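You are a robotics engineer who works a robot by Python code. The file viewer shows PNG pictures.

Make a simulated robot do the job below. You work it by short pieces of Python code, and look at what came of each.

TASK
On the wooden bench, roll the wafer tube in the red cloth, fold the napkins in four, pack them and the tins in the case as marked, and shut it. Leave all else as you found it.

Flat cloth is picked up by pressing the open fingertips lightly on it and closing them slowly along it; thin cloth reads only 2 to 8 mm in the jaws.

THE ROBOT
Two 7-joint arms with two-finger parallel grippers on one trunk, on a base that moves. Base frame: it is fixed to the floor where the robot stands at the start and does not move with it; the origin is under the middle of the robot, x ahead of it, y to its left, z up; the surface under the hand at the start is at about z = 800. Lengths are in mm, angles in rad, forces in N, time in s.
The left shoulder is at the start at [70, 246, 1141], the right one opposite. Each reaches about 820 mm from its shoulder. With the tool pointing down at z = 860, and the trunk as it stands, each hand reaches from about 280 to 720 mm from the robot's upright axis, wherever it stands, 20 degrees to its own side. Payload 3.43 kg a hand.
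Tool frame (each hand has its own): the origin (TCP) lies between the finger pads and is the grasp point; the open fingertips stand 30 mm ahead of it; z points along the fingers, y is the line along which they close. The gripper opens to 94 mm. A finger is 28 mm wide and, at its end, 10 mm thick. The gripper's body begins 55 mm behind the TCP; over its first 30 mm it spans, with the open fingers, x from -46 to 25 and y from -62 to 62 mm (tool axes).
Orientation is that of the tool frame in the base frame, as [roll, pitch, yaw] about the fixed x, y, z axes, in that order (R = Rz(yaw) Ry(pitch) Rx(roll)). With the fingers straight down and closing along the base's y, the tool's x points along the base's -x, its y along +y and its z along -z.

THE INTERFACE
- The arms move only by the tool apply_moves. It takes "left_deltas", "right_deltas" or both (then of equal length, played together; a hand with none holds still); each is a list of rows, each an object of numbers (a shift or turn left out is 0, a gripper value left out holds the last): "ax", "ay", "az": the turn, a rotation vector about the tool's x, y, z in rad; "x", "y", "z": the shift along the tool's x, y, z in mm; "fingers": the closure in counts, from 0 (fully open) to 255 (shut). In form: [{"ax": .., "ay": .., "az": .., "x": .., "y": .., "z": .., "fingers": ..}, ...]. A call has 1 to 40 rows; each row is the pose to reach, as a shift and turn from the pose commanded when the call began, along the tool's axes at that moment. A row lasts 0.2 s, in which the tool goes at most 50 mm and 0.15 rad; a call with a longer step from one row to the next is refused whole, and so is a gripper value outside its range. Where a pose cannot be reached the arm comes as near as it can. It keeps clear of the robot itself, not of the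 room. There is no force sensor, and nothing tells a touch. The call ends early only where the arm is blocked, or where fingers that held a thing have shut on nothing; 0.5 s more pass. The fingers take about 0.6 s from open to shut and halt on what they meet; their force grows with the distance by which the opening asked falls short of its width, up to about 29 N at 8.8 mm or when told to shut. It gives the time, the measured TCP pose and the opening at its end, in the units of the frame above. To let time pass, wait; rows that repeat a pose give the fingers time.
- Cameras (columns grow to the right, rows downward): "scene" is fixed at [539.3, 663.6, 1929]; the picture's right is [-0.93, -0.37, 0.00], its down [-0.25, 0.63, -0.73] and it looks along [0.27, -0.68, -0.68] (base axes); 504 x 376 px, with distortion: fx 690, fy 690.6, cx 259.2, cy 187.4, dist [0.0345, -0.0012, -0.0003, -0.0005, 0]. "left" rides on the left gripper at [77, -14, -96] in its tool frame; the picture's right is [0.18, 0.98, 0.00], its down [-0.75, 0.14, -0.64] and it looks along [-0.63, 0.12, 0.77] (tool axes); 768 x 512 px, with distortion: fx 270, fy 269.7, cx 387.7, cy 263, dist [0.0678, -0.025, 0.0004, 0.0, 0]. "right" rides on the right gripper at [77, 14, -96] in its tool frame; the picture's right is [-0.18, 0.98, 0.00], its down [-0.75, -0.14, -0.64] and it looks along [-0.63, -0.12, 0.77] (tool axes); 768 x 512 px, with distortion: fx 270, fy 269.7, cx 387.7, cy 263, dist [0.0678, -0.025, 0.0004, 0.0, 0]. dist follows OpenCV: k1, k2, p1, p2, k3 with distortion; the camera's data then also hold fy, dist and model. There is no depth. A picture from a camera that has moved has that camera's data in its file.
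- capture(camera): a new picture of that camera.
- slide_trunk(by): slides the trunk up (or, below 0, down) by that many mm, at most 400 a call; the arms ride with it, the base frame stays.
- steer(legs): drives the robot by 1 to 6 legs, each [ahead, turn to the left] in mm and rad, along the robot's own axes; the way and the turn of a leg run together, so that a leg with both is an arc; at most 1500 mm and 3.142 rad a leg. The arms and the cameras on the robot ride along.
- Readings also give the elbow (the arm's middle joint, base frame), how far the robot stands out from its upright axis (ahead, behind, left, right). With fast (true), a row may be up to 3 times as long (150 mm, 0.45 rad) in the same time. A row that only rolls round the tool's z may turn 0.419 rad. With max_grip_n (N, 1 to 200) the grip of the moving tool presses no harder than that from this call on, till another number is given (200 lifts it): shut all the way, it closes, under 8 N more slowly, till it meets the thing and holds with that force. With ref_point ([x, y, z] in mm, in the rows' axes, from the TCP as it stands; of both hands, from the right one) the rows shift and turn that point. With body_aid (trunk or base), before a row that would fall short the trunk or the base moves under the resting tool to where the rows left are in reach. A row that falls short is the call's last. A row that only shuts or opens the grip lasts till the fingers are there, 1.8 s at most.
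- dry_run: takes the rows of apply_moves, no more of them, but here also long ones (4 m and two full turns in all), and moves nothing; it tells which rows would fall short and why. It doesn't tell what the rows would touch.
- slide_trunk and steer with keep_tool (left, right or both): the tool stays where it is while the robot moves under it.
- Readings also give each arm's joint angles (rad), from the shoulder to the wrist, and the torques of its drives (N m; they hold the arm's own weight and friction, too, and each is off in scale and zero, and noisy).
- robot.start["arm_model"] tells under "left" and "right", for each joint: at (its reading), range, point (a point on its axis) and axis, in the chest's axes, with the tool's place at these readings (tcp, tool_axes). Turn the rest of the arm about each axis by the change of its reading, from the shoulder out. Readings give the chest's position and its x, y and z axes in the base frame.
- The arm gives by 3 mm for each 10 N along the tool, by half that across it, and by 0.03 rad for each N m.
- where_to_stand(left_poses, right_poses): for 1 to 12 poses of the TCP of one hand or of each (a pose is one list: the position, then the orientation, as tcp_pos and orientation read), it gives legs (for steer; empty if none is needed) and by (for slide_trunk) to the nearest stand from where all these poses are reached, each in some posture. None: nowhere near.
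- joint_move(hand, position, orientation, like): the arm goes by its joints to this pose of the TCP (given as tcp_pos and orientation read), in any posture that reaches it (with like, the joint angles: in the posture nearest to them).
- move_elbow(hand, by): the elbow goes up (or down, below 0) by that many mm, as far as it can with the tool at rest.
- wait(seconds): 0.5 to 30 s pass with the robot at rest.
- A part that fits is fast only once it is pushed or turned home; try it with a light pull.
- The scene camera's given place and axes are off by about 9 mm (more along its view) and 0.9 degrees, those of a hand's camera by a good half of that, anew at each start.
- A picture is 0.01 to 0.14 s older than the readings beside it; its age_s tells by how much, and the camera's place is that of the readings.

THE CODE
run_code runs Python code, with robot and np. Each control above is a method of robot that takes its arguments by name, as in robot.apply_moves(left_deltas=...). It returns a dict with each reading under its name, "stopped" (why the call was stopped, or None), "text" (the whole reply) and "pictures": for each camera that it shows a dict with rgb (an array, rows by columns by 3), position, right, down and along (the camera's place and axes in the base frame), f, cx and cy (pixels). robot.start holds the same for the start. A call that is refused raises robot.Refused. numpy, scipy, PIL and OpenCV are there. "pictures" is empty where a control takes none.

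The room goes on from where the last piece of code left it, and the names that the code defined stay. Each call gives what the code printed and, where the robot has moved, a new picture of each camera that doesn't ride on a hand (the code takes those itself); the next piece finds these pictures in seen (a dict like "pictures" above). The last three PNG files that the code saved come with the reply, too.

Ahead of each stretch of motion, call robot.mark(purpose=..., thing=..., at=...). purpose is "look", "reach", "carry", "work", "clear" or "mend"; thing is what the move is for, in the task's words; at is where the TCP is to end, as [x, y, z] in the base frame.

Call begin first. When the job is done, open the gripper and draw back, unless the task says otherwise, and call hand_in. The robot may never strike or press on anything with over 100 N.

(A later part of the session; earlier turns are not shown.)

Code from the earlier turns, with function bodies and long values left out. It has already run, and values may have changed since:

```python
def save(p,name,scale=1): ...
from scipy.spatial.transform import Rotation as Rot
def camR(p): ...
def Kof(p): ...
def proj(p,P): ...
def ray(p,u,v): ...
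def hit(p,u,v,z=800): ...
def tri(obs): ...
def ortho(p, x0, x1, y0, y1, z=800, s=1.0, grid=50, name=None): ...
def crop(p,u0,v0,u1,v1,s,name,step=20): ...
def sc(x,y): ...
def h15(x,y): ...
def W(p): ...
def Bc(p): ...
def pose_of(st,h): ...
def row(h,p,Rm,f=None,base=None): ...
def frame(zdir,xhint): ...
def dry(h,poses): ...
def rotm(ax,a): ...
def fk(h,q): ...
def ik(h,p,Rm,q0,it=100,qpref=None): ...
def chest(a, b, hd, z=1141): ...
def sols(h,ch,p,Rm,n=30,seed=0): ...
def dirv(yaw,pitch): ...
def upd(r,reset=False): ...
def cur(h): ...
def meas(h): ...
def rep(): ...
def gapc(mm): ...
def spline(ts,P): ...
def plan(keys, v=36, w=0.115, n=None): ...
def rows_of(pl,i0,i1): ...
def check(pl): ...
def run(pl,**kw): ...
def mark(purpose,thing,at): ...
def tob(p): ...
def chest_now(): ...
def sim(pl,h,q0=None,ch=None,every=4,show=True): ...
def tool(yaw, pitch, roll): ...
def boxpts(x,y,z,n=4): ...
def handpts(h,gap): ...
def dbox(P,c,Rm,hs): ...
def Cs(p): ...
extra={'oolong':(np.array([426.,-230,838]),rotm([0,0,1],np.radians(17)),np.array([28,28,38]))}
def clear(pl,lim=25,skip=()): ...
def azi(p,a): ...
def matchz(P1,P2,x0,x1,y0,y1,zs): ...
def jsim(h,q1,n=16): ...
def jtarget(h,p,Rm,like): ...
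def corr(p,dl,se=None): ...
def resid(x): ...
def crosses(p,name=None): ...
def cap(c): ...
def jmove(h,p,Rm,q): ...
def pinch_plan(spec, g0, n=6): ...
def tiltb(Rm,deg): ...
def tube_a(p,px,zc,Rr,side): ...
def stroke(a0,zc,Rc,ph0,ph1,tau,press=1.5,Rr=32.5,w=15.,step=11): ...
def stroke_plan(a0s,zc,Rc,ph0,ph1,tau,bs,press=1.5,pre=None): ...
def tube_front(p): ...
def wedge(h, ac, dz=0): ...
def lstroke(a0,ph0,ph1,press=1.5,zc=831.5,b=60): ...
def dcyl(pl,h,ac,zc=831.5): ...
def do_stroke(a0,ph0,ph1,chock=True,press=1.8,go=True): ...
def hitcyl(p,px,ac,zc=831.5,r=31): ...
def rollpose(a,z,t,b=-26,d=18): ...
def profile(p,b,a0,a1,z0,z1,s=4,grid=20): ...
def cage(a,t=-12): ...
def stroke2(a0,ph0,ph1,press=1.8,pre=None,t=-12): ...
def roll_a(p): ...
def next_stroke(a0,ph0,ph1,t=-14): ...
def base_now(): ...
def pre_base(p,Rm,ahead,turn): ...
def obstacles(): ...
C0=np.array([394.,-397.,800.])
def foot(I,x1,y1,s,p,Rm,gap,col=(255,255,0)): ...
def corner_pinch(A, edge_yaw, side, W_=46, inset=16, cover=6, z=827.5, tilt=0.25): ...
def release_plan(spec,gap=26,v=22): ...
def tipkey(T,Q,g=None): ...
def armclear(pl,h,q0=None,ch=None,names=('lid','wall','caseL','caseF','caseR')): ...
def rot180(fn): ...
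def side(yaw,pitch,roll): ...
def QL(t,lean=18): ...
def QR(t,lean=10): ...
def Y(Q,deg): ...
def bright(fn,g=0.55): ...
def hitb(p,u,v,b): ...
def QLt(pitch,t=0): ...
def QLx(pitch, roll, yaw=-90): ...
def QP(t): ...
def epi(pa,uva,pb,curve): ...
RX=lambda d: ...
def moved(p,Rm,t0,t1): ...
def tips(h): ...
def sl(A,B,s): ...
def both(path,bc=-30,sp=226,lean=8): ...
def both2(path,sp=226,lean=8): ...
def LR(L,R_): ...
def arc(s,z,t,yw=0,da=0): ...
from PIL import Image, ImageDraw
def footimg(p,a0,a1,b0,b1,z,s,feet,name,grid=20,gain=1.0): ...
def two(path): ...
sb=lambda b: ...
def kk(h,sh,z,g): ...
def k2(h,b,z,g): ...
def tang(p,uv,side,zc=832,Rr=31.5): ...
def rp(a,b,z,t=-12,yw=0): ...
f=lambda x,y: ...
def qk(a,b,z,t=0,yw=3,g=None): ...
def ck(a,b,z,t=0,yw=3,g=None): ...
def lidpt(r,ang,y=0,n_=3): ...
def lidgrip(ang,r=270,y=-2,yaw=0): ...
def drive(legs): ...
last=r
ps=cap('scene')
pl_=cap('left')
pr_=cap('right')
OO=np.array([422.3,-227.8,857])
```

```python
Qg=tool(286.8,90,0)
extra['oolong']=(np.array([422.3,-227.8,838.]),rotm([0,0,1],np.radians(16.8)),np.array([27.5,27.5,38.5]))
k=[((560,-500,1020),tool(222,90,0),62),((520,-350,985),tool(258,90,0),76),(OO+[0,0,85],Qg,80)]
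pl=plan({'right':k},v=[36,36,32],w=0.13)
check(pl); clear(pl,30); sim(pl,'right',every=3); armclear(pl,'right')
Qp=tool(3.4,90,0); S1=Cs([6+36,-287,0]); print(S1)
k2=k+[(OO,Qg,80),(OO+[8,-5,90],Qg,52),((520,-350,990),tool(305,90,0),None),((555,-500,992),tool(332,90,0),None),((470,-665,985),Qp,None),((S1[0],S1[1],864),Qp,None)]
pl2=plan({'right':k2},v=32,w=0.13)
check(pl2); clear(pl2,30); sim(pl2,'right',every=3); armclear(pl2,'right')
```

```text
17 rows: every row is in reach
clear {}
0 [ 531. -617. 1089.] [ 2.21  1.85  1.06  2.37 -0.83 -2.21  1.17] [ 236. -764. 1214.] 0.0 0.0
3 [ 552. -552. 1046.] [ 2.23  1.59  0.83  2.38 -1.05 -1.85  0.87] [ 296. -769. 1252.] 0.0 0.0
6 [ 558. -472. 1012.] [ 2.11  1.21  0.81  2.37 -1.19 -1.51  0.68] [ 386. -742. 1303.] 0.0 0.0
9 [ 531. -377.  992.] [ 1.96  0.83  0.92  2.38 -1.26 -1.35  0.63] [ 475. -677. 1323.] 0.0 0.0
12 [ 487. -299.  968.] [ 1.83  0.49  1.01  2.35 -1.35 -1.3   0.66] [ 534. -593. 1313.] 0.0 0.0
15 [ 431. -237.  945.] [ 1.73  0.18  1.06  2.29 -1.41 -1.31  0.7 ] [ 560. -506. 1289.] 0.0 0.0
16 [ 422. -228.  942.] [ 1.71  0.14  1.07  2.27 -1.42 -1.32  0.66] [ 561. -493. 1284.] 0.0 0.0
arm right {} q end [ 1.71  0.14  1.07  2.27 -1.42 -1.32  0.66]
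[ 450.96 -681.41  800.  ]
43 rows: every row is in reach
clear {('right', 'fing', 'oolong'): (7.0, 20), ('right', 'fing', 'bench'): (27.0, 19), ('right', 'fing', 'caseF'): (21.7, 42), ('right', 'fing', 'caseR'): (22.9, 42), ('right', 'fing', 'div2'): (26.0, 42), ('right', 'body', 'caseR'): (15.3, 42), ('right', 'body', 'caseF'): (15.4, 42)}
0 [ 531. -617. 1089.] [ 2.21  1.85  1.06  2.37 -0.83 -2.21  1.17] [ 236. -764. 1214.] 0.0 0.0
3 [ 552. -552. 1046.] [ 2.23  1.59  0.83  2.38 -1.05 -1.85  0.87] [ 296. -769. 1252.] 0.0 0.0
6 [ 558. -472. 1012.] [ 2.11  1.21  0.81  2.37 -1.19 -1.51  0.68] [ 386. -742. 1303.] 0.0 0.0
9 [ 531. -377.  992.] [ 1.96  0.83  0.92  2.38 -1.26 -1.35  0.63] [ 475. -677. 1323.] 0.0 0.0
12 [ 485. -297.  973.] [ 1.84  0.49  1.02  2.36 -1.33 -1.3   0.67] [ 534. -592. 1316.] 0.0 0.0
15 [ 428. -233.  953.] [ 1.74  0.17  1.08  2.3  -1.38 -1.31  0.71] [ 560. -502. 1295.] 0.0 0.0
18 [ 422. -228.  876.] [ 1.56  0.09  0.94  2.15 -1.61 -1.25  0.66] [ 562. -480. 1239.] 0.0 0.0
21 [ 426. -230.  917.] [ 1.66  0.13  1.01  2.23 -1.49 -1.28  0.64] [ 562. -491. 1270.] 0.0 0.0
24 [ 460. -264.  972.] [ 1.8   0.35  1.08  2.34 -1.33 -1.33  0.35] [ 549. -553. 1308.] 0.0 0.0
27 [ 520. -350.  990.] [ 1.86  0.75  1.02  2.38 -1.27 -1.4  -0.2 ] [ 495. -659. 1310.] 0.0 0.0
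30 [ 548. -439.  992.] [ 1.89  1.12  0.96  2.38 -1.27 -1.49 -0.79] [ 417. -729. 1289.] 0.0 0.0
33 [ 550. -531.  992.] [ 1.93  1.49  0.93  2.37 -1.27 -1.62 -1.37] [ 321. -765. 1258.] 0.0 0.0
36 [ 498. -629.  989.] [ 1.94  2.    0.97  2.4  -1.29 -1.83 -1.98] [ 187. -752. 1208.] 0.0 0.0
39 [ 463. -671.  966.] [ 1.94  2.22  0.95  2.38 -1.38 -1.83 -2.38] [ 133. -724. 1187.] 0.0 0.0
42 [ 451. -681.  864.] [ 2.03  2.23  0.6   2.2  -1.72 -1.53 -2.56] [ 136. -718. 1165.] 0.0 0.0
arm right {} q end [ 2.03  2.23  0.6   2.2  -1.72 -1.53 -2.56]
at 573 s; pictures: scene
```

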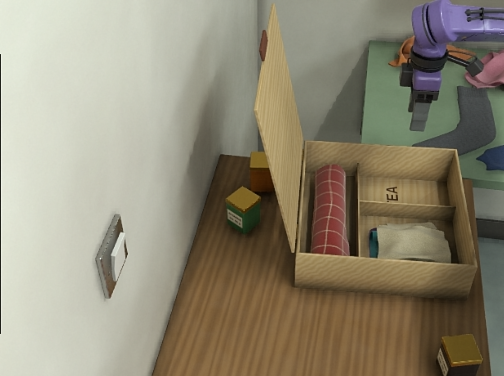

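```python
def seq(keys,p0,R0,v=36,w=0.13):
    out=[]; p,Rm=np.array(p0,float),R0
    for P,Q in keys:
        P=np.array(P,float)
        n=int(np.ceil(max(np.linalg.norm(P-p)/v,np.linalg.norm(Rot.from_matrix(Rm.T@Q).as_rotvec())/w,1)))
        for i in range(1,n+1): out.append((p+(P-p)*i/n,sl(Rm,Q,i/n),50))
        p,Rm=P,Q
    return out
qq=sim(pl2,'right',show=False)
o=seq([((455,-690,1000),Qp),((560,-800,1060),tool(3,75,0)),((760,-790,1040),tool(10,70,0)),((830,-690,960),tool(13,70,0)),((848,-678,857),tool(13,70,0)),((840,-690,1000),tool(13,70,0)),((640,-820,1060),tool(3,70,0)),((560,-700,1000),tool(3,70,0)),((584,-669,863),tool(3,70,0)),((560,-700,1000),tool(3,70,0)),((640,-820,1060),tool(3,70,0)),((850,-560,980),tool(-33,70,0)),((872,-544,857),tool(-33,70,0))],(451,-681,864),Qp)
q=sim({'right':o},'right',q0=qq,every=3)
```

```text
0 [ 452. -683.  898.] [ 1.98  2.24  0.73  2.26 -1.62 -1.62 -2.53] [ 129. -717. 1173.] 0.0 0.0
3 [ 455. -690. 1000.] [ 1.89  2.26  1.12  2.39 -1.23 -1.93 -2.41] [ 120. -719. 1195.] 0.0 0.0
6 [ 518. -756. 1036.] [ 2.04  2.15  1.17  2.14 -1.18 -1.87 -2.58] [ 155. -735. 1187.] 0.0 0.0
9 [ 593. -798. 1057.] [ 2.16  1.95  1.09  1.86 -1.19 -1.71 -2.74] [ 211. -757. 1201.] 0.0 0.0
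12 [ 693. -793. 1047.] [ 2.18  1.57  0.87  1.56 -1.13 -1.38 -2.91] [ 301. -768. 1256.] 0.0 0.0
15 [ 774. -770. 1024.] [ 1.72  1.28  1.2   1.28 -1.05 -1.21 -2.98] [ 382. -748. 1265.] 0.0 0.05
18 [ 816. -710.  976.] [ 1.51  1.1   1.34  1.2  -1.14 -1.12 -2.98] [ 428. -723. 1242.] 0.0 0.01
21 [ 842. -682.  891.] [ 1.16  0.89  1.68  0.94 -1.3  -1.06 -2.98] [ 461. -685. 1179.] 0.0 0.08
24 [ 844. -684.  928.] [ 1.05  0.91  1.99  1.01 -1.43 -1.25 -2.98] [ 451. -690. 1170.] 0.0 0.0
27 [ 811. -709. 1009.] [ 1.11  1.12  2.02  1.26 -1.33 -1.41 -2.84] [ 412. -727. 1203.] 0.0 0.0
30 [ 726. -764. 1034.] [ 1.02  1.47  2.04  1.54 -1.22 -1.35 -2.83] [ 327. -764. 1241.] 0.0 0.0
33 [ 640. -820. 1060.] [ 0.99  1.79  2.    1.69 -1.07 -1.25 -2.95] [ 248. -767. 1289.] 0.0 0.0
36 [ 592. -748. 1024.] [ 0.94  1.95  1.88  2.04 -1.25 -1.02 -2.79] [ 210. -758. 1314.] 0.0 0.0
39 [ 566. -692.  966.] [ 0.87  1.94  1.76  2.21 -1.58 -0.84 -2.56] [ 217. -759. 1312.] 0.0 0.0
42 [ 584. -669.  863.] [ 0.79  1.65  1.63  2.03 -1.96 -0.7  -2.33] [ 278. -770. 1254.] 0.0 0.0
45 [ 566. -692.  966.] [ 0.87  1.93  1.76  2.21 -1.58 -0.84 -2.56] [ 217. -759. 1311.] 0.0 0.0
48 [ 592. -748. 1024.] [ 0.93  1.96  1.89  2.04 -1.25 -1.02 -2.8 ] [ 211. -757. 1315.] 0.0 0.0
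51 [ 640. -820. 1060.] [ 0.97  1.79  2.01  1.69 -1.07 -1.25 -2.95] [ 248. -767. 1290.] 0.0 0.0
54 [ 703. -742. 1036.] [ 0.94  1.55  2.09  1.74 -1.35 -1.34 -2.4 ] [ 307. -767. 1251.] 0.0 0.0
57 [ 766. -664. 1012.] [ 1.    1.22  2.08  1.65 -1.55 -1.53 -1.95] [ 384. -742. 1204.] 0.0 0.0
60 [ 829. -586.  988.] [ 1.09  0.87  2.01  1.41 -1.68 -1.66 -1.63] [ 462. -682. 1173.] 0.0 0.0
63 [ 861. -552.  918.] [ 1.06  0.64  1.96  1.13 -1.83 -1.52 -1.63] [ 494. -630. 1147.] 0.0 0.0
65 [ 872. -544.  857.] [ 1.02  0.5   1.92  0.88 -1.92 -1.33 -1.74] [ 506. -592. 1128.] 0.0 0.0
at 573 s; pictures: none, as the robot has not moved
```

```python
def drykeys(h,keys):
    pl={h:[(np.array(p,float),Q,50) for p,Q in keys]}
    t=robot.dry_run(**rows_of(pl,0,40))['text']; print(len(keys),t)
base=[(p,Q) for p,Q,g in k2]
for yw,pt in [(13,70),(5,70),(13,60),(13,75)]:
    Qo=tool(yw,pt,0)
    ks=base+[((455,-690,1000),Qp),((560,-800,1060),tool(-5,75,0)),((760,-790,1040),tool(0,pt,0)),((830,-690,960),Qo),((848,-678,857),Qo),((840,-690,1000),Qo),((640,-820,1060),tool(-5,pt,0)),((560,-700,1000),tool(3,pt,0)),((584,-669,863),tool(3,pt,0))]
    print(yw,pt); drykeys('right',ks)
```

```text
13 70
18 right hand would fall short: row 8, 9, 11, 12, 13, 14, 15, 16, 17, 18 (row 8: joint 2, 7 at its end (1 is at the shoulder); short by 8.0 mm and 0.297 rad; another posture of the arm reaches the last pose; with body_aid the robot looks for a place from which the rows are in reach)
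5 70
18 right hand would fall short: row 8, 9, 11, 12, 13, 14, 15, 16, 17, 18 (row 8: joint 2, 7 at its end (1 is at the shoulder); short by 8.0 mm and 0.297 rad; another posture of the arm reaches the last pose; with body_aid the robot looks for a place from which the rows are in reach)
13 60
18 right hand would fall short: row 8, 9, 11, 12, 13, 14, 15, 16 (row 8: joint 2, 7 at its end (1 is at the shoulder); short by 8.0 mm and 0.297 rad; another posture of the arm reaches the last pose; with body_aid the robot looks for a place from which the rows are in reach)
13 75
18 right hand would fall short: row 8, 9, 11, 12, 13, 14, 15, 16, 17, 18 (row 8: joint 2, 7 at its end (1 is at the shoulder); short by 8.0 mm and 0.297 rad; another posture of the arm reaches the last pose; with body_aid the robot looks for a place from which the rows are in reach)
at 573 s; pictures: scene
```

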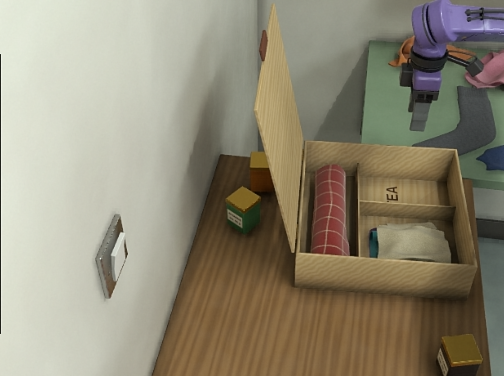

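```python
Qg=tool(16.8,90,0)
for tgt,like in [(OO+[6,0,100],[1.71,0.14,1.07,2.27,1.72,1.32,2.21]),(OO+[6,0,100],[2.2,0.1,0.9,2.3,2.0,1.0,2.0])]:
    q1=jtarget('right',tgt,Qg,like)
    j=jsim('right',q1); clear(j,60)
    for p,Q,g in j['right']: print(p.round(),Q[:,2].round(2),(p+Q@np.array([90,14,-100])).round())
    o=seq([(OO,Qg),(OO+[8,-5,90],Qg),((520,-350,990),tool(12,90,0)),((555,-500,992),tool(8,90,0)),((470,-665,985),Qp),((451,-681,864),Qp),((455,-690,1000),Qp),((560,-800,1060),tool(3,75,0)),((760,-790,1040),tool(10,70,0)),((830,-690,960),tool(13,70,0)),((848,-678,857),tool(13,70,0)),((840,-690,1000),tool(13,70,0)),((640,-820,1060),tool(3,70,0)),((560,-700,1000),tool(3,70,0)),((584,-669,863),tool(3,70,0)),((560,-700,1000),tool(3,70,0)),((640,-820,1060),tool(3,70,0)),((850,-560,980),tool(-33,70,0)),((872,-544,857),tool(-33,70,0))],tgt,Qg)
    q=sim({'right':o},'right',q0=q1,every=5)
```

```text
q [1.98 0.02 0.99 2.28 1.27 1.04 1.58] err 0.0 elbow [ 544. -461. 1359.]
clear {('right', 'fing', 'oolong'): (50.5, 15)}
[ 527. -630. 1097.] [ 0. -0. -1.] [ 436. -619. 1196.]
[ 530. -559. 1105.] [-0.06  0.22 -0.97] [ 446. -571. 1211.]
[ 526. -492. 1121.] [-0.15  0.42 -0.9 ] [ 453. -523. 1231.]
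[ 519. -431. 1143.] [-0.24  0.58 -0.78] [ 459. -477. 1255.]
[ 512. -375. 1167.] [-0.31  0.71 -0.63] [ 468. -434. 1280.]
[ 510. -325. 1189.] [-0.34  0.8  -0.49] [ 481. -392. 1303.]
[ 512. -279. 1206.] [-0.33  0.87 -0.36] [ 500. -351. 1319.]
[ 518. -239. 1212.] [-0.27  0.92 -0.28] [ 522. -312. 1326.]
[ 527. -203. 1206.] [-0.19  0.95 -0.25] [ 545. -275. 1319.]
[ 534. -173. 1186.] [-0.1   0.95 -0.29] [ 566. -240. 1299.]
[ 537. -151. 1154.] [-0.01  0.92 -0.39] [ 581. -211. 1267.]
[ 532. -140. 1112.] [ 0.05  0.85 -0.53] [ 587. -191. 1224.]
[ 517. -142. 1065.] [ 0.08  0.72 -0.69] [ 583. -180. 1176.]
[ 494. -158. 1019.] [ 0.07  0.53 -0.85] [ 569. -181. 1129.]
[ 463. -187.  982.] [ 0.04  0.28 -0.96] [ 547. -194. 1088.]
[ 428. -228.  957.] [ 0.  0. -1.] [ 519. -215. 1057.]
0 [ 426. -228.  924.] [ 1.91 -0.04  0.92  2.24  1.18  0.99  1.65] [ 550. -445. 1338.] 0.0 0.0
5 [ 430. -233.  947.] [1.98 0.01 0.96 2.28 1.25 1.   1.6 ] [ 545. -458. 1358.] 0.0 0.0
10 [ 520. -350.  990.] [2.23 0.5  0.71 2.38 1.41 0.98 1.12] [ 494. -601. 1402.] 0.0 0.0
15 [ 555. -500.  992.] [2.57 0.91 0.2  2.36 1.4  1.02 0.61] [ 395. -704. 1396.] 0.0 0.0
20 [ 484. -638.  986.] [ 2.95  0.61 -0.6   2.42  1.91  0.47  0.13] [ 340. -657. 1478.] 1.1 0.0
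25 [ 451. -681.  864.] [ 2.25  0.57 -0.55  2.2   2.11 -0.15  0.28] [ 471. -647. 1388.] 0.0 0.0
30 [ 476. -712. 1012.] [ 2.95  0.47 -0.83  2.31  2.65  0.41 -0.72] [ 339. -629. 1498.] 5.4 0.02
35 [ 593. -798. 1057.] [ 2.93  0.64 -0.73  1.86  2.84  0.61 -1.02] [ 339. -667. 1470.] 0.0 0.0
40 [ 760. -790. 1040.] [ 2.38  0.72 -0.21  1.29  2.84  0.78 -1.02] [ 440. -674. 1394.] 0.0 0.0
45 [ 830. -690.  960.] [ 2.01  0.57  0.08  1.14  2.84  0.65 -0.83] [ 505. -634. 1337.] 0.0 0.0
50 [ 844. -684.  928.] [ 1.86  0.57  0.19  1.01  2.78  0.66 -0.8 ] [ 516. -632. 1302.] 0.0 0.0
55 [ 754. -746. 1026.] [ 2.44  0.73 -0.15  1.46  2.67  0.64 -0.76] [ 432. -675. 1403.] 0.0 0.0
60 [ 624. -796. 1048.] [ 2.95  0.75 -0.65  1.82  2.67  0.55 -0.83] [ 333. -690. 1449.] 0.8 0.0
65 [ 566. -692.  966.] [ 2.8   0.69 -0.63  2.21  2.84  0.02 -0.66] [ 366. -676. 1451.] 0.0 0.0
70 [ 572. -684.  932.] [ 2.63  0.72 -0.54  2.16  2.76 -0.08 -0.5 ] [ 395. -682. 1426.] 0.0 0.0
75 [ 608. -772. 1036.] [ 2.95  0.7  -0.68  1.94  2.77  0.44 -0.85] [ 335. -679. 1460.] 0.0 0.0
80 [ 703. -742. 1036.] [ 2.61  0.57 -0.38  1.74  2.84  0.43 -0.48] [ 417. -643. 1450.] 0.0 0.0
85 [ 808. -612.  996.] [ 2.23  0.16 -0.14  1.51  2.84  0.43  0.29] [ 516. -530. 1409.] 0.0 0.0
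90 [ 866. -548.  888.] [ 1.77 -0.   -0.12  1.02  2.84  0.54  0.57] [ 561. -482. 1288.] 0.0 0.0
91 [ 872. -544.  857.] [ 1.65 -0.   -0.12  0.88  2.84  0.56  0.57] [ 563. -481. 1253.] 0.0 0.0
q [ 2.23 -0.16  0.91  2.28  1.55  0.71  1.64] err 0.0 elbow [ 506. -410. 1418.]
clear {('right', 'fing', 'oolong'): (50.5, 15)}
[ 527. -630. 1097.] [ 0. -0. -1.] [ 436. -619. 1196.]
[ 530. -558. 1109.] [-0.07  0.21 -0.98] [ 446. -571. 1214.]
[ 523. -491. 1128.] [-0.17  0.39 -0.9 ] [ 452. -523. 1238.]
[ 511. -429. 1151.] [-0.28  0.54 -0.79] [ 455. -477. 1265.]
[ 498. -373. 1177.] [-0.38  0.65 -0.66] [ 460. -432. 1293.]
[ 489. -323. 1201.] [-0.44  0.73 -0.52] [ 470. -388. 1318.]
[ 484. -276. 1219.] [-0.45  0.8  -0.39] [ 483. -344. 1336.]
[ 484. -233. 1228.] [-0.43  0.85 -0.31] [ 501. -300. 1344.]
[ 487. -194. 1223.] [-0.36  0.89 -0.28] [ 520. -258. 1338.]
[ 491. -161. 1204.] [-0.28  0.91 -0.31] [ 538. -219. 1317.]
[ 494. -137. 1172.] [-0.19  0.9  -0.4 ] [ 552. -187. 1283.]
[ 491. -125. 1129.] [-0.11  0.84 -0.53] [ 560. -165. 1238.]
[ 484. -128. 1079.] [-0.05  0.72 -0.69] [ 560. -157. 1187.]
[ 470. -147. 1030.] [-0.02  0.53 -0.85] [ 552. -164. 1136.]
[ 451. -181.  987.] [ 0.    0.29 -0.96] [ 538. -184. 1091.]
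[ 428. -228.  957.] [ 0.  0. -1.] [ 519. -215. 1057.]
0 [ 426. -228.  924.] [ 2.17 -0.25  0.84  2.24  1.46  0.64  1.77] [ 510. -386. 1398.] 0.0 0.0
5 [ 430. -233.  947.] [ 2.22 -0.17  0.88  2.28  1.52  0.68  1.68] [ 507. -406. 1414.] 0.0 0.0
10 [ 520. -350.  990.] [2.4  0.29 0.58 2.38 1.67 0.71 1.13] [ 481. -547. 1449.] 0.0 0.0
15 [ 555. -500.  992.] [2.62 0.65 0.1  2.36 1.67 0.74 0.62] [ 413. -651. 1446.] 0.0 0.0
20 [ 484. -638.  986.] [ 2.95  0.61 -0.6   2.42  1.91  0.47  0.13] [ 340. -657. 1478.] 1.1 0.0
25 [ 451. -681.  864.] [ 2.25  0.57 -0.55  2.2   2.11 -0.15  0.28] [ 471. -647. 1388.] 0.0 0.0
30 [ 476. -712. 1012.] [ 2.95  0.47 -0.83  2.31  2.65  0.41 -0.72] [ 339. -629. 1498.] 5.4 0.02
35 [ 593. -798. 1057.] [ 2.93  0.64 -0.73  1.86  2.84  0.61 -1.02] [ 339. -667. 1470.] 0.0 0.0
40 [ 760. -790. 1040.] [ 2.38  0.72 -0.21  1.29  2.84  0.78 -1.02] [ 440. -674. 1394.] 0.0 0.0
45 [ 830. -690.  960.] [ 2.01  0.57  0.08  1.14  2.84  0.65 -0.83] [ 505. -634. 1337.] 0.0 0.0
50 [ 844. -684.  928.] [ 1.86  0.57  0.19  1.01  2.78  0.66 -0.8 ] [ 516. -632. 1302.] 0.0 0.0
55 [ 754. -746. 1026.] [ 2.44  0.73 -0.15  1.46  2.67  0.64 -0.76] [ 432. -675. 1403.] 0.0 0.0
60 [ 624. -796. 1048.] [ 2.95  0.75 -0.65  1.82  2.67  0.55 -0.83] [ 333. -690. 1449.] 0.8 0.0
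65 [ 566. -692.  966.] [ 2.8   0.69 -0.63  2.21  2.84  0.02 -0.66] [ 366. -676. 1451.] 0.0 0.0
70 [ 572. -684.  932.] [ 2.63  0.72 -0.54  2.16  2.76 -0.08 -0.5 ] [ 395. -682. 1426.] 0.0 0.0
75 [ 608. -772. 1036.] [ 2.95  0.7  -0.68  1.94  2.77  0.44 -0.85] [ 335. -679. 1460.] 0.0 0.0
80 [ 703. -742. 1036.] [ 2.61  0.57 -0.38  1.74  2.84  0.43 -0.48] [ 417. -643. 1450.] 0.0 0.0
85 [ 808. -612.  996.] [ 2.23  0.16 -0.14  1.51  2.84  0.43  0.29] [ 516. -530. 1409.] 0.0 0.0
90 [ 866. -548.  888.] [ 1.77 -0.   -0.12  1.02  2.84  0.54  0.57] [ 561. -482. 1288.] 0.0 0.0
91 [ 872. -544.  857.] [ 1.65 -0.   -0.12  0.88  2.84  0.56  0.57] [ 563. -481. 1253.] 0.0 0.0
at 573 s; pictures: none, as the robot has not moved
```

```python
Qp=tool(3.4,90,180)
for name,Qg,m1,m2 in [('toward',tool(16.8,90,180),tool(8,90,180),tool(13,90,180)),('right',tool(286.8,90,0),tool(222,90,0),tool(258,90,0))]:
    k=[((560,-500,1020),m1,62),((520,-350,985),m2,76),(OO+[0,0,85],Qg,80)]
    k2=k+[(OO,Qg,80),(OO+[8,-5,90],Qg,52),((520,-350,990),m2,None),((555,-500,992),m1,None),((470,-665,985),Qp,None),((S1[0],S1[1],864),Qp,None)]
    pl2=plan({'right':k2},v=36,w=0.13)
    print(name); check(pl2); clear(pl2,30); qq=sim(pl2,'right',every=4)
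c,C=chest_now()
o=seq([((455,-690,1000),Qp),((560,-800,1060),tool(-130,80,0)),((760,-790,1040),tool(-85,70,0)),((840,-670,960),tool(-77,70,0)),((848,-678,857),tool(-77,70,0)),((840,-690,1000),tool(-77,70,0)),((640,-820,1060),tool(-45,70,0)),((560,-700,1000),tool(3,70,0)),((584,-669,863),tool(3,70,0)),((560,-700,1000),tool(3,70,0)),((640,-820,1060),tool(-33,70,0)),((850,-560,980),tool(-33,70,0)),((872,-544,857),tool(-33,70,0))],(451,-681,864),Qp)
q=sim({'right':o},'right',q0=qq,every=4,ch=(c-[0,0,70],C))
```

```text
toward
41 rows: every row is in reach
clear {('right', 'fing', 'oolong'): (6.9, 18), ('right', 'fing', 'bench'): (27.0, 17), ('right', 'fing', 'caseF'): (21.7, 40), ('right', 'fing', 'caseR'): (22.9, 40), ('right', 'fing', 'div2'): (26.0, 40), ('right', 'body', 'caseR'): (15.3, 40), ('right', 'body', 'caseF'): (18.3, 40)}
0 [ 532. -614. 1086.] [ 2.2   1.84  1.06  2.37 -0.84 -2.19  1.27] [ 238. -765. 1216.] 0.0 0.0
4 [ 560. -500. 1020.] [ 2.12  1.34  0.83  2.37 -1.16 -1.6   1.33] [ 356. -756. 1287.] 0.0 0.0
8 [ 531. -378.  992.] [ 1.97  0.83  0.92  2.38 -1.26 -1.35  1.65] [ 474. -678. 1323.] 0.0 0.0
12 [ 451. -258.  963.] [ 1.82  0.28  1.05  2.33 -1.35 -1.27  2.1 ] [ 552. -534. 1315.] 0.0 0.0
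16 [ 422. -228.  876.] [ 1.6   0.05  0.92  2.15 -1.61 -1.2   2.23] [ 563. -471. 1250.] 0.0 0.0
20 [ 430. -233.  947.] [ 1.78  0.14  1.05  2.28 -1.39 -1.25  2.18] [ 559. -494. 1304.] 0.0 0.0
24 [ 505. -321.  987.] [ 1.92  0.59  0.99  2.37 -1.27 -1.3   1.83] [ 516. -620. 1331.] 0.0 0.0
28 [ 548. -439.  992.] [ 2.03  1.07  0.82  2.38 -1.27 -1.4   1.47] [ 422. -723. 1310.] 0.0 0.0
32 [ 536. -565.  991.] [ 2.16  1.68  0.72  2.38 -1.28 -1.73  1.16] [ 274. -768. 1233.] 0.0 0.0
36 [ 470. -665.  985.] [ 2.09  2.25  0.91  2.4  -1.29 -2.01  0.85] [ 139. -719. 1162.] 0.0 0.0
40 [ 451. -681.  864.] [ 2.19  2.4   0.55  2.2  -1.74 -1.72  0.55] [ 122. -686. 1120.] 0.0 0.0
right
42 rows: every row is in reach
clear {('right', 'fing', 'oolong'): (7.0, 19), ('right', 'fing', 'bench'): (27.0, 18), ('right', 'fing', 'caseF'): (21.7, 41), ('right', 'fing', 'caseR'): (22.9, 41), ('right', 'fing', 'div2'): (26.0, 41), ('right', 'body', 'caseR'): (15.3, 41), ('right', 'body', 'caseF'): (18.3, 41)}
0 [ 531. -617. 1089.] [ 2.21  1.85  1.06  2.37 -0.83 -2.21  1.17] [ 236. -764. 1214.] 0.0 0.0
4 [ 558. -526. 1031.] [ 2.2   1.46  0.79  2.37 -1.11 -1.7   0.79] [ 327. -764. 1273.] 0.0 0.0
8 [ 542. -410.  999.] [ 2.01  0.96  0.88  2.39 -1.24 -1.39  0.63] [ 446. -704. 1320.] 0.0 0.0
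12 [ 477. -288.  971.] [ 1.83  0.44  1.03  2.35 -1.34 -1.3   0.68] [ 539. -580. 1314.] 0.0 0.0
16 [ 422. -228.  914.] [ 1.65  0.11  1.01  2.23 -1.51 -1.29  0.66] [ 563. -487. 1265.] 0.0 0.0
20 [ 426. -230.  917.] [ 1.66  0.13  1.01  2.23 -1.49 -1.28  0.64] [ 562. -491. 1270.] 0.0 0.0
24 [ 483. -291.  981.] [ 1.86  0.47  1.04  2.36 -1.3  -1.31  0.64] [ 534. -587. 1322.] 0.0 0.0
28 [ 540. -408.  991.] [ 2.01  0.94  0.86  2.39 -1.27 -1.36  0.64] [ 450. -700. 1320.] 0.0 0.0
32 [ 550. -531.  992.] [ 2.18  1.47  0.67  2.37 -1.27 -1.58  0.74] [ 324. -765. 1267.] 0.0 0.0
36 [ 481. -652.  987.] [ 2.13  2.19  0.87  2.4  -1.28 -2.02  0.81] [ 154. -727. 1163.] 0.0 0.0
40 [ 453. -680.  887.] [ 2.18  2.4   0.61  2.25 -1.67 -1.79  0.59] [ 121. -687. 1123.] 0.0 0.0
41 [ 451. -681.  864.] [ 2.21  2.41  0.55  2.2  -1.74 -1.73  0.54] [ 121. -682. 1116.] 0.0 0.0
0 [ 452. -683.  898.] [ 2.08  2.35  0.9   2.38 -1.36 -2.    0.73] [ 117. -700. 1081.] 0.0 0.0
4 [ 470. -706. 1009.] [ 1.98  2.16  1.33  2.33 -0.84 -2.29  0.84] [ 148. -735. 1127.] 0.0 0.0
8 [ 530. -769. 1043.] [ 2.05  1.88  1.31  1.99 -0.74 -2.46  0.42] [ 221. -763. 1154.] 0.0 0.0
12 [ 617. -797. 1054.] [ 2.12  1.57  1.16  1.69 -0.92 -2.29 -0.18] [ 302. -768. 1193.] 0.0 0.0
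16 [ 731. -791. 1043.] [ 1.96  1.2   1.14  1.35 -1.12 -1.93 -0.81] [ 396. -739. 1227.] 0.0 0.0
20 [ 808. -718.  992.] [ 1.79  0.92  1.16  1.17 -1.18 -1.71 -0.96] [ 467. -692. 1219.] 0.0 0.0
24 [ 845. -675.  891.] [ 1.56  0.69  1.16  0.91 -1.26 -1.47 -1.07] [ 512. -641. 1173.] 0.0 0.0
28 [ 842. -687.  964.] [ 1.69  0.76  1.18  1.   -1.2  -1.63 -1.04] [ 499. -659. 1205.] 0.0 0.0
32 [ 754. -746. 1026.] [ 1.91  1.22  1.19  1.49 -1.26 -1.74 -1.22] [ 394. -741. 1219.] 0.0 0.0
36 [ 640. -820. 1060.] [ 2.04  1.71  1.28  1.78 -1.27 -1.86 -1.71] [ 264. -769. 1175.] 0.0 0.0
40 [ 594. -751. 1026.] [ 2.05  1.95  1.24  2.1  -1.28 -1.75 -2.13] [ 203. -758. 1142.] 0.0 0.0
44 [ 566. -692.  966.] [ 2.06  2.1   1.07  2.27 -1.39 -1.58 -2.5 ] [ 169. -742. 1118.] 0.0 0.0
48 [ 578. -677.  897.] [ 2.07  2.02  0.82  2.22 -1.63 -1.33 -2.5 ] [ 187. -748. 1120.] 0.0 0.0
52 [ 576. -724. 1012.] [ 2.07  2.04  1.21  2.2  -1.26 -1.72 -2.37] [ 182. -749. 1128.] 0.0 0.0
56 [ 640. -820. 1060.] [ 2.07  1.74  1.28  1.78 -1.25 -1.8  -1.97] [ 257. -769. 1171.] 0.0 0.0
60 [ 724. -716. 1028.] [ 1.98  1.41  1.17  1.75 -1.31 -1.61 -1.73] [ 343. -760. 1207.] 0.0 0.0
64 [ 808. -612.  996.] [ 1.86  0.99  1.15  1.53 -1.3  -1.47 -1.57] [ 448. -707. 1228.] 0.0 0.0
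68 [ 861. -552.  918.] [ 1.66  0.69  1.14  1.23 -1.36 -1.3  -1.57] [ 512. -643. 1198.] 0.0 0.0
70 [ 872. -544.  857.] [ 1.53  0.59  1.14  1.07 -1.41 -1.17 -1.63] [ 527. -616. 1165.] 0.0 0.0
at 573 s; pictures: scene
```

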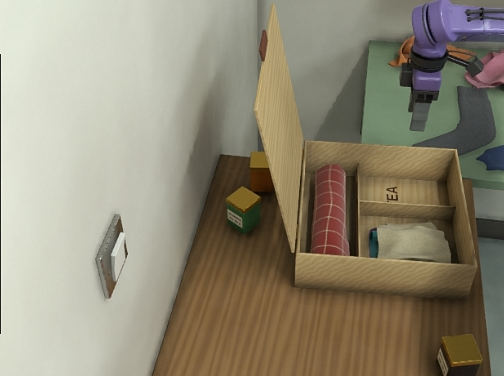

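```python
def hita(p,u,v,a):
    d=ray(p,u,v); return p['position']+d*(a-p['position'][0])/d[0]
for a in (352,330,300):
    print(a,[hita(pl_,u,v,a).round() for u,v in [(0,222),(180,245),(165,340),(0,440),(15,285),(155,277),(137,362),(0,425)]])
for a in (300,260,220):
    print(a,[hita(pl_,u,v,a).round() for u,v in [(12,220),(65,65),(60,10),(45,60)]])
crop(pl_,0,0,260,512,2,'c1.png',40); bright('c1.png')
print(last['text'])
```

```text
352 [array([ 352.,  -90., 1097.]), array([ 352., -345., 1094.]), array([ 352., -352., 1261.]), array([ 352., -117., 1296.]), array([ 352., -111., 1152.]), array([ 352., -297., 1149.]), array([ 352., -293., 1279.]), array([ 352., -116., 1282.])]
330 [array([ 330., -111., 1097.]), array([ 330., -386., 1093.]), array([ 330., -393., 1273.]), array([ 330., -141., 1311.]), array([ 330., -134., 1156.]), array([ 330., -334., 1153.]), array([ 330., -330., 1293.]), array([ 330., -140., 1295.])]
300 [array([ 300., -140., 1097.]), array([ 300., -441., 1093.]), array([ 300., -450., 1290.]), array([ 300., -173., 1332.]), array([ 300., -165., 1161.]), array([ 300., -384., 1158.]), array([ 300., -380., 1312.]), array([ 300., -171., 1314.])]
300 [array([ 300., -151., 1093.]), array([ 300., -171.,  911.]), array([ 300., -151.,  861.]), array([ 300., -149.,  921.])]
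260 [array([ 260., -191., 1093.]), array([ 260., -213.,  889.]), array([ 260., -191.,  833.]), array([ 260., -189.,  900.])]
220 [array([ 220., -231., 1092.]), array([ 220., -256.,  867.]), array([ 220., -231.,  805.]), array([ 220., -229.,  879.])]
t: 573.5
left_tcp_pos: [625.8, 216.3, 1092.3]
left_orientation: [3.14, 0.836, 1.827]
left_finger_gap: 50.4
left_joint angles: [1.496, 1.468, 1.541, 1.82, -0.368, -1.443, -0.965]
left_joint torques: [9.48, -0.32, 8.24, -0.14, 0.64, 0.37, 0.04]
left_elbow: [256.0, 367.0, 1253.0]
right_tcp_pos: [654.9, -494.5, 1096.8]
right_orientation: [-3.138, 0.002, -2.866]
right_finger_gap: 50.7
right_joint angles: [2.192, 1.881, 1.119, 2.354, -0.784, -2.264, 1.279]
right_joint torques: [5.48, -5.16, 5.55, 1.16, 0.09, -0.09, -0.02]
right_elbow: [394.0, -691.0, 1212.0]
trunk travel left (down, up): [-839.0, 1.0]
robot x, y, heading: [248.9, -179.7, 0.227]
stands out: [510.0, 270.0, 590.0, 600.0]
chest position: [249.3, -180.8, 1258.7]
chest axes: [[0.9746, 0.2241, 0.0005], [-0.2241, 0.9746, 0.0006], [-0.0004, -0.0007, 1.0]]
at 573 s; pictures: c1.png
```

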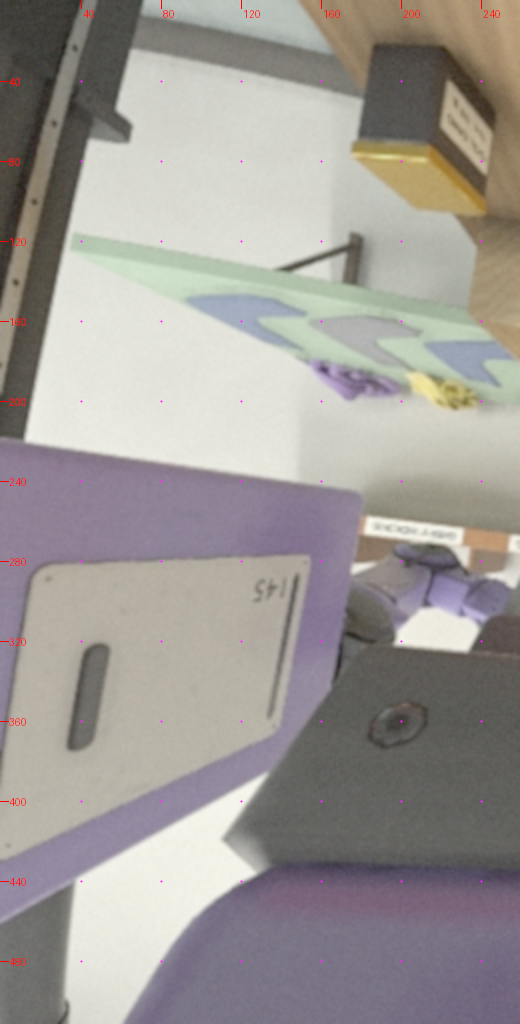

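```python
Qg=tool(16.8,90,180)
extra['chest']=(np.array([252.,-231,1245]),np.eye(3),np.array([100,135,150]))
k=[((560,-500,1015),tool(8,90,180),64),((525,-350,968),tool(13,90,180),78),(OO+[3,0,72],Qg,82)]
pl=plan({'right':k},v=[38,38,30],w=0.13)
ok=check(pl); r=clear(pl,40)
if ok and min([v[0] for v in r.values()]+[99])>15:
    mark('reach','Oolong tea tin',OO); run(pl); rep()
    p1=cap('right'); footimg(p1,360,490,-295,-165,877,5,[(OO+[0,0,20],Qg,82)],'o1.png',10,1.3); save(p1,'r.png',1)
```

```text
16 rows: every row is in reach
clear {('right', 'fing', 'caseL'): (30.0, 10), ('right', 'cam', 'chest'): (18.5, 12), ('right', 'fing', 'oolong'): (25.5, 14), ('right', 'body', 'chest'): (26.6, 15)}
left p [ 659.1   70.8 1091.7] cmd [ 658.4   70.  1092.3] z [ 0.02 -0.74 -0.67] x [-0.02  0.67 -0.74] gap 50.4 q [ 1.5   1.47  1.54  1.82 -0.37 -1.44 -0.96] elb [ 333.  300. 1253.]
right p [ 425.  -227.5  929.1] cmd [ 425.3 -227.8  929. ] z [-0. -0. -1.] x [-0.96 -0.29  0.  ] gap 80.7 q [ 1.68  0.13  1.04  2.25 -1.46 -1.3   2.22] elb [ 563. -491. 1277.]
t 577.1 base [ 202. -231.] -0.1 chest [ 203. -231. 1259.] stopped None
at 577 s; pictures: scene, o1.png, r.png
```

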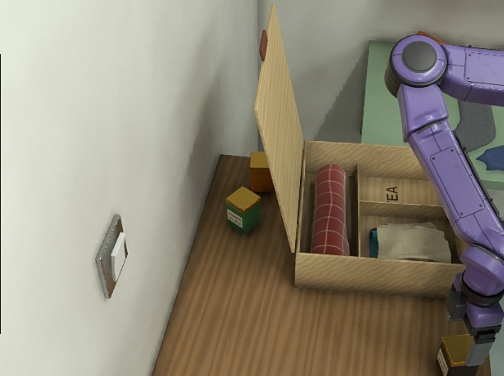

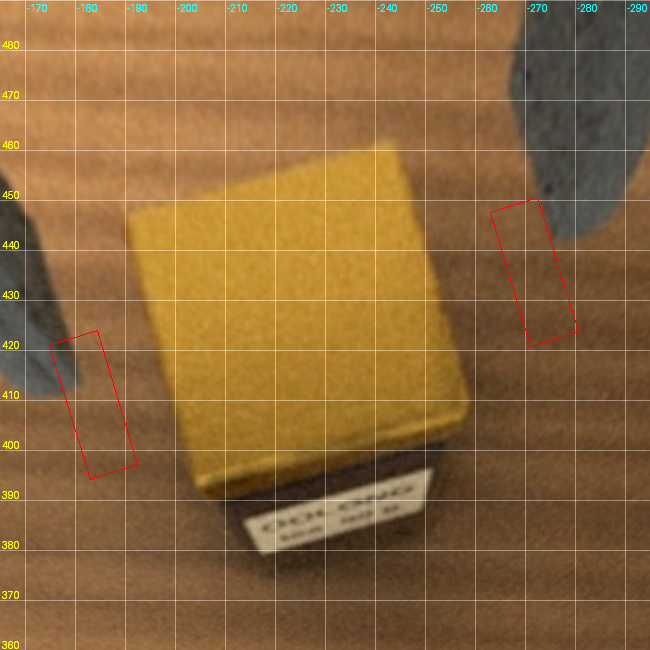

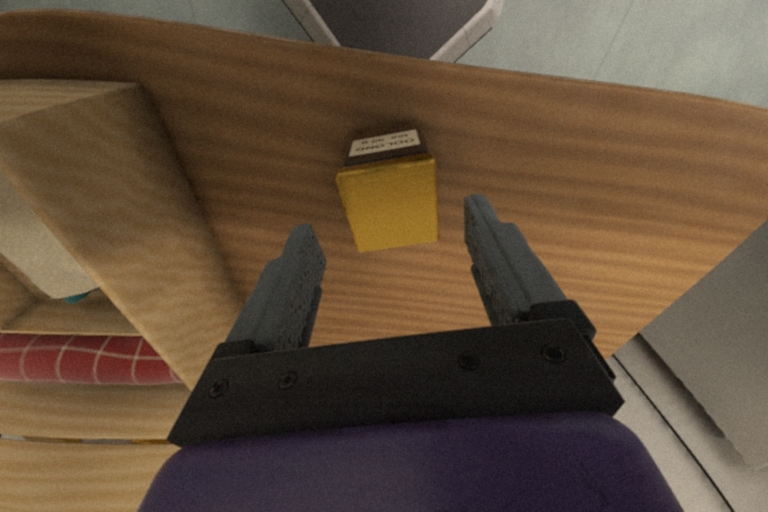

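```python
OO=np.array([426.,-225,858]); Qg=tool(15.5,90,180)
extra['oolong']=(np.array([426.5,-224.7,838.]),rotm([0,0,1],np.radians(15.3)),np.array([28,28,38.5]))
pl=plan({'right':[(OO+[0,0,35],Qg,80),(OO,Qg,72)]},v=[25,18])
r=clear(pl,15)
if check(pl):
    run(pl)
    run({'right':[(OO,Qg,255)]},max_grip_n=15); rep()
    p1=cap('right'); save(p1,'r.png',1)
```

```text
clear {('right', 'fing', 'oolong'): (7.8, 3)}
4 rows: every row is in reach
left p [ 659.1   70.6 1091.9] cmd [ 658.4   70.  1092.3] z [ 0.02 -0.74 -0.67] x [-0.02  0.67 -0.74] gap 50.4 q [ 1.49  1.47  1.54  1.82 -0.37 -1.44 -0.97] elb [ 333.  300. 1255.]
right p [ 426.1 -224.3  857.7] cmd [ 426. -225.  858.] z [-0. -0. -1.] x [-0.96 -0.26  0.  ] gap 61.2 q [ 1.52  0.07  0.91  2.1  -1.65 -1.23  2.23] elb [ 562. -475. 1227.]
t 579.1 base [ 202. -231.] -0.1 chest [ 203. -231. 1261.] stopped None
at 579 s; pictures: scene, r.png
```

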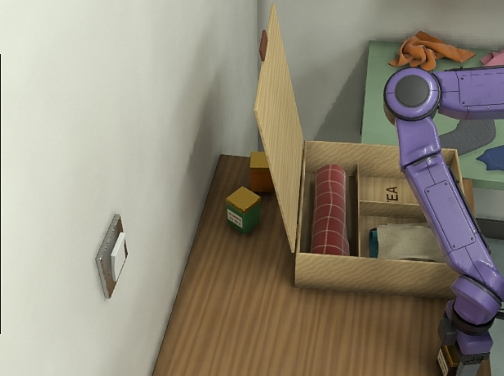

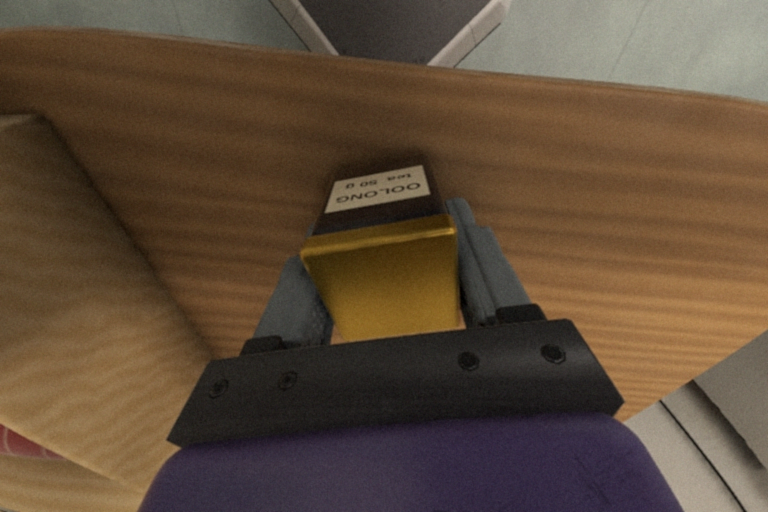

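```python
r=robot.capture(camera='right'); print({k:v for k,v in r.items() if k not in('pictures','text')})
p2=cap('right'); crop(p2,270,150,520,360,4,'c1.png',20); bright('c1.png')
```

```text
{'stopped': None, 'taken': ''}
at 579 s; pictures: c1.png
```

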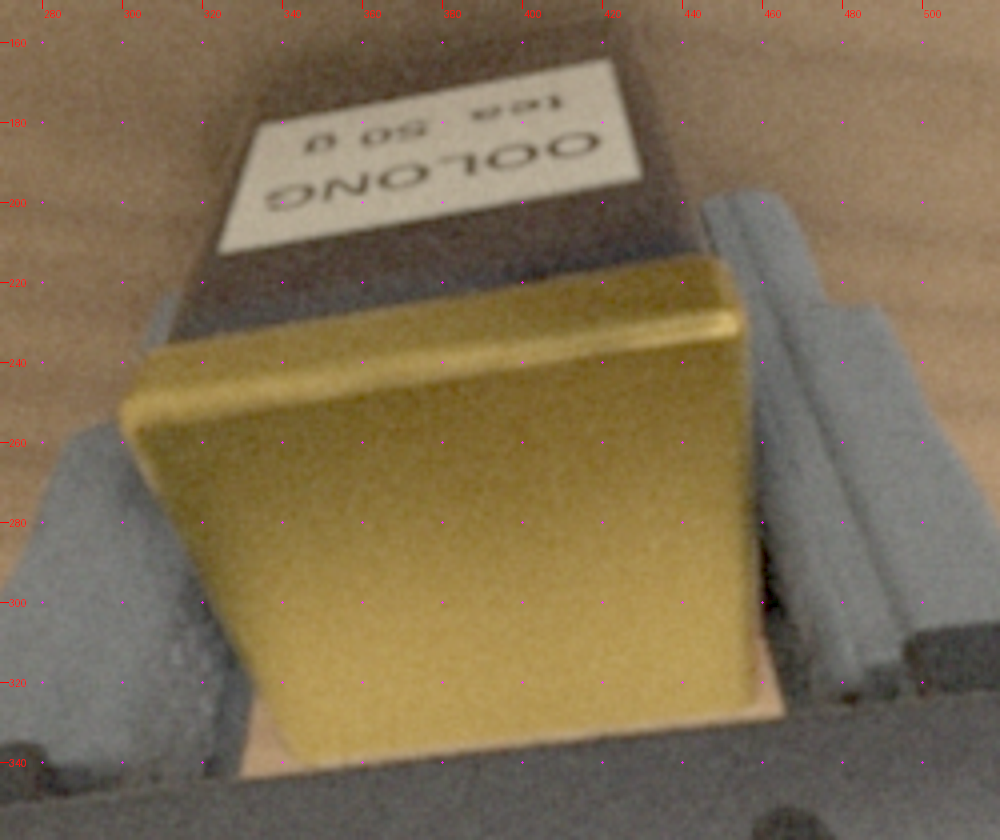

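```python
for z in (872,877,882):
    A=[hit(p2,u,v,z) for u,v in [(300,254),(456,231),(459,325),(346,341)]]
    print(z,np.round(A,1).tolist(),np.linalg.norm(A[0]-A[1]).round(1),np.linalg.norm(A[1]-A[2]).round(1))
P,Q=meas('right')
im=crop(p2,270,150,520,360,4,'c1.png',20); bright('c1.png'); im=Image.open('c1.png').convert('RGB'); d=ImageDraw.Draw(im)
for g,col in ((61,(255,0,0)),(55,(0,255,0))):
    for sg in (-1,1):
        uv=proj(p2,np.array([P+Q@np.array([x,sg*g/2,z]) for x,z in [(14,-30),(14,30),(-14,30),(-14,-30)]]))
        d.line([((u-270+.5)*4,(v-150+.5)*4) for u,v in uv],fill=col)
im.save('c1.png')
```

```text
872 [[413.4, -260.0, 872.0], [397.9, -200.5, 872.0], [453.9, -185.2, 872.0], [472.1, -242.8, 872.0]] 61.5 58.0
877 [[409.4, -258.3, 877.0], [394.7, -202.3, 877.0], [447.5, -187.9, 877.0], [464.6, -242.1, 877.0]] 57.9 54.6
882 [[405.3, -256.7, 882.0], [391.6, -204.1, 882.0], [441.0, -190.6, 882.0], [457.1, -241.4, 882.0]] 54.3 51.3
at 579 s; pictures: c1.png
```

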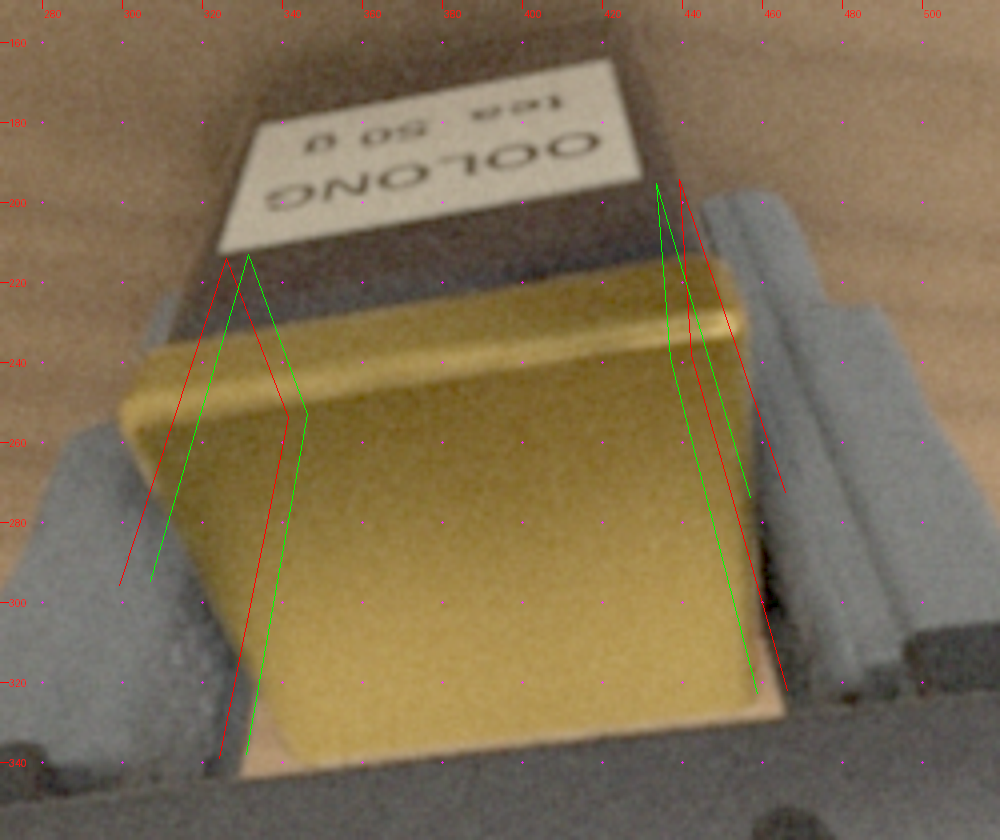

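```python
mark('carry','Oolong tea tin',(451,-676,864))
o=[(OO+[0,0,2],Qg,255),(OO+[0,0,10],Qg,255),(OO+[4,-2,28],Qg,255),(OO+[16,-10,54],Qg,255)]
run({'right':o},max_grip_n=15); rep()
p3=cap('right'); crop(p3,270,150,520,360,4,'c1.png',20); bright('c1.png')
```

```text
left p [ 659.3   70.7 1091.8] cmd [ 658.4   70.  1092.3] z [ 0.02 -0.74 -0.67] x [-0.02  0.67 -0.74] gap 50.4 q [ 1.5   1.47  1.54  1.82 -0.37 -1.44 -0.97] elb [ 333.  300. 1254.]
right p [ 442.3 -234.7  912. ] cmd [ 442. -235.  912.] z [-0. -0. -1.] x [-0.96 -0.26  0.  ] gap 61.2 q [ 1.66  0.16  1.    2.21 -1.5  -1.26  2.17] elb [ 563. -500. 1270.]
t 580.5 base [ 202. -231.] -0.1 chest [ 203. -231. 1259.] stopped None
at 581 s; pictures: scene, c1.png
```

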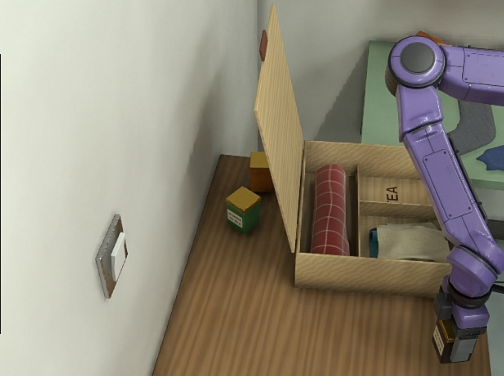

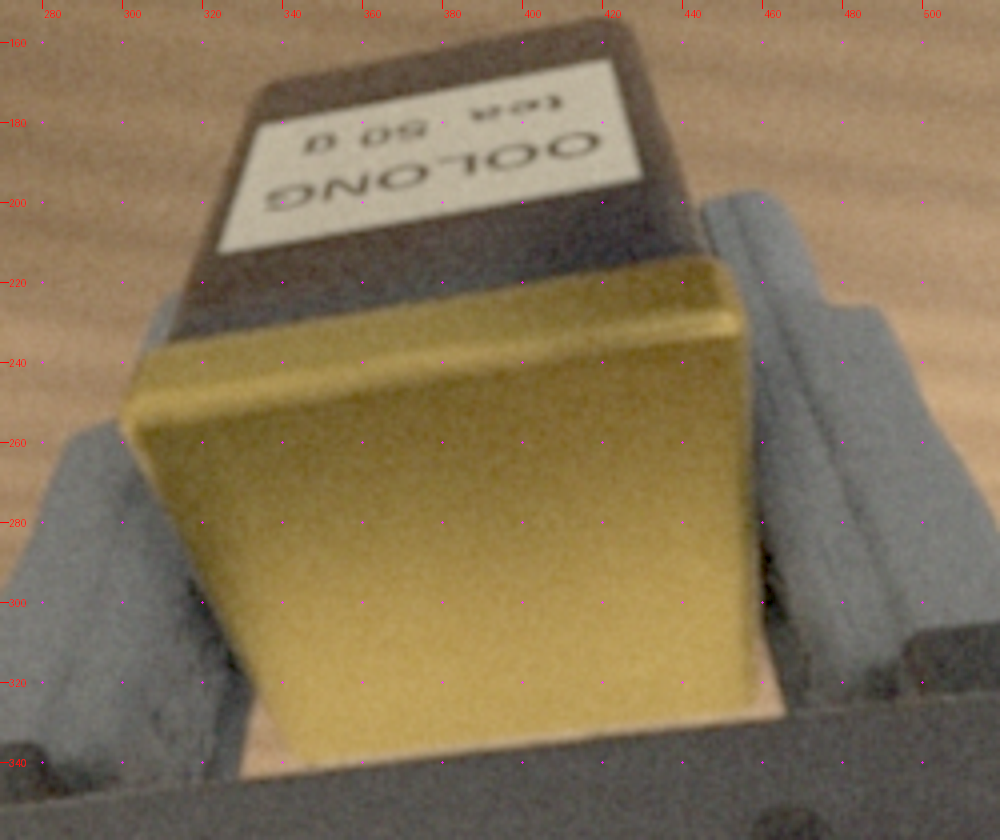

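```python
def lidover(p,ang,box,s,name,n_=(0,6),L=350):
    im=crop(p,*box,s,name,20); d=ImageDraw.Draw(im)
    for nn,col in zip(n_,((255,0,0),(0,0,255))):
        cs=[lidpt(r,ang,y,nn)[0] for r,y in [(0,0),(L,0),(L,-358),(0,-358),(0,0)]]
        P=np.concatenate([np.linspace(cs[i],cs[i+1],20) for i in range(4)])
        uv=proj(p,P); pts=[((u-box[0]+.5)*s,(v-box[1]+.5)*s) for u,v in uv if u>-1e3]
        for x,y in pts: d.ellipse([x-1,y-1,x+1,y+1],fill=col)
    im.save(name)
lidover(pl_,103,(350,150,470,360),5,'c1.png')
lidover(ps,103,(230,0,330,300),3.5,'c2.png')
lidover(pr_,103,(300,230,768,512),2,'c3.png')
```

```text
at 581 s; pictures: c1.png, c2.png, c3.png
```

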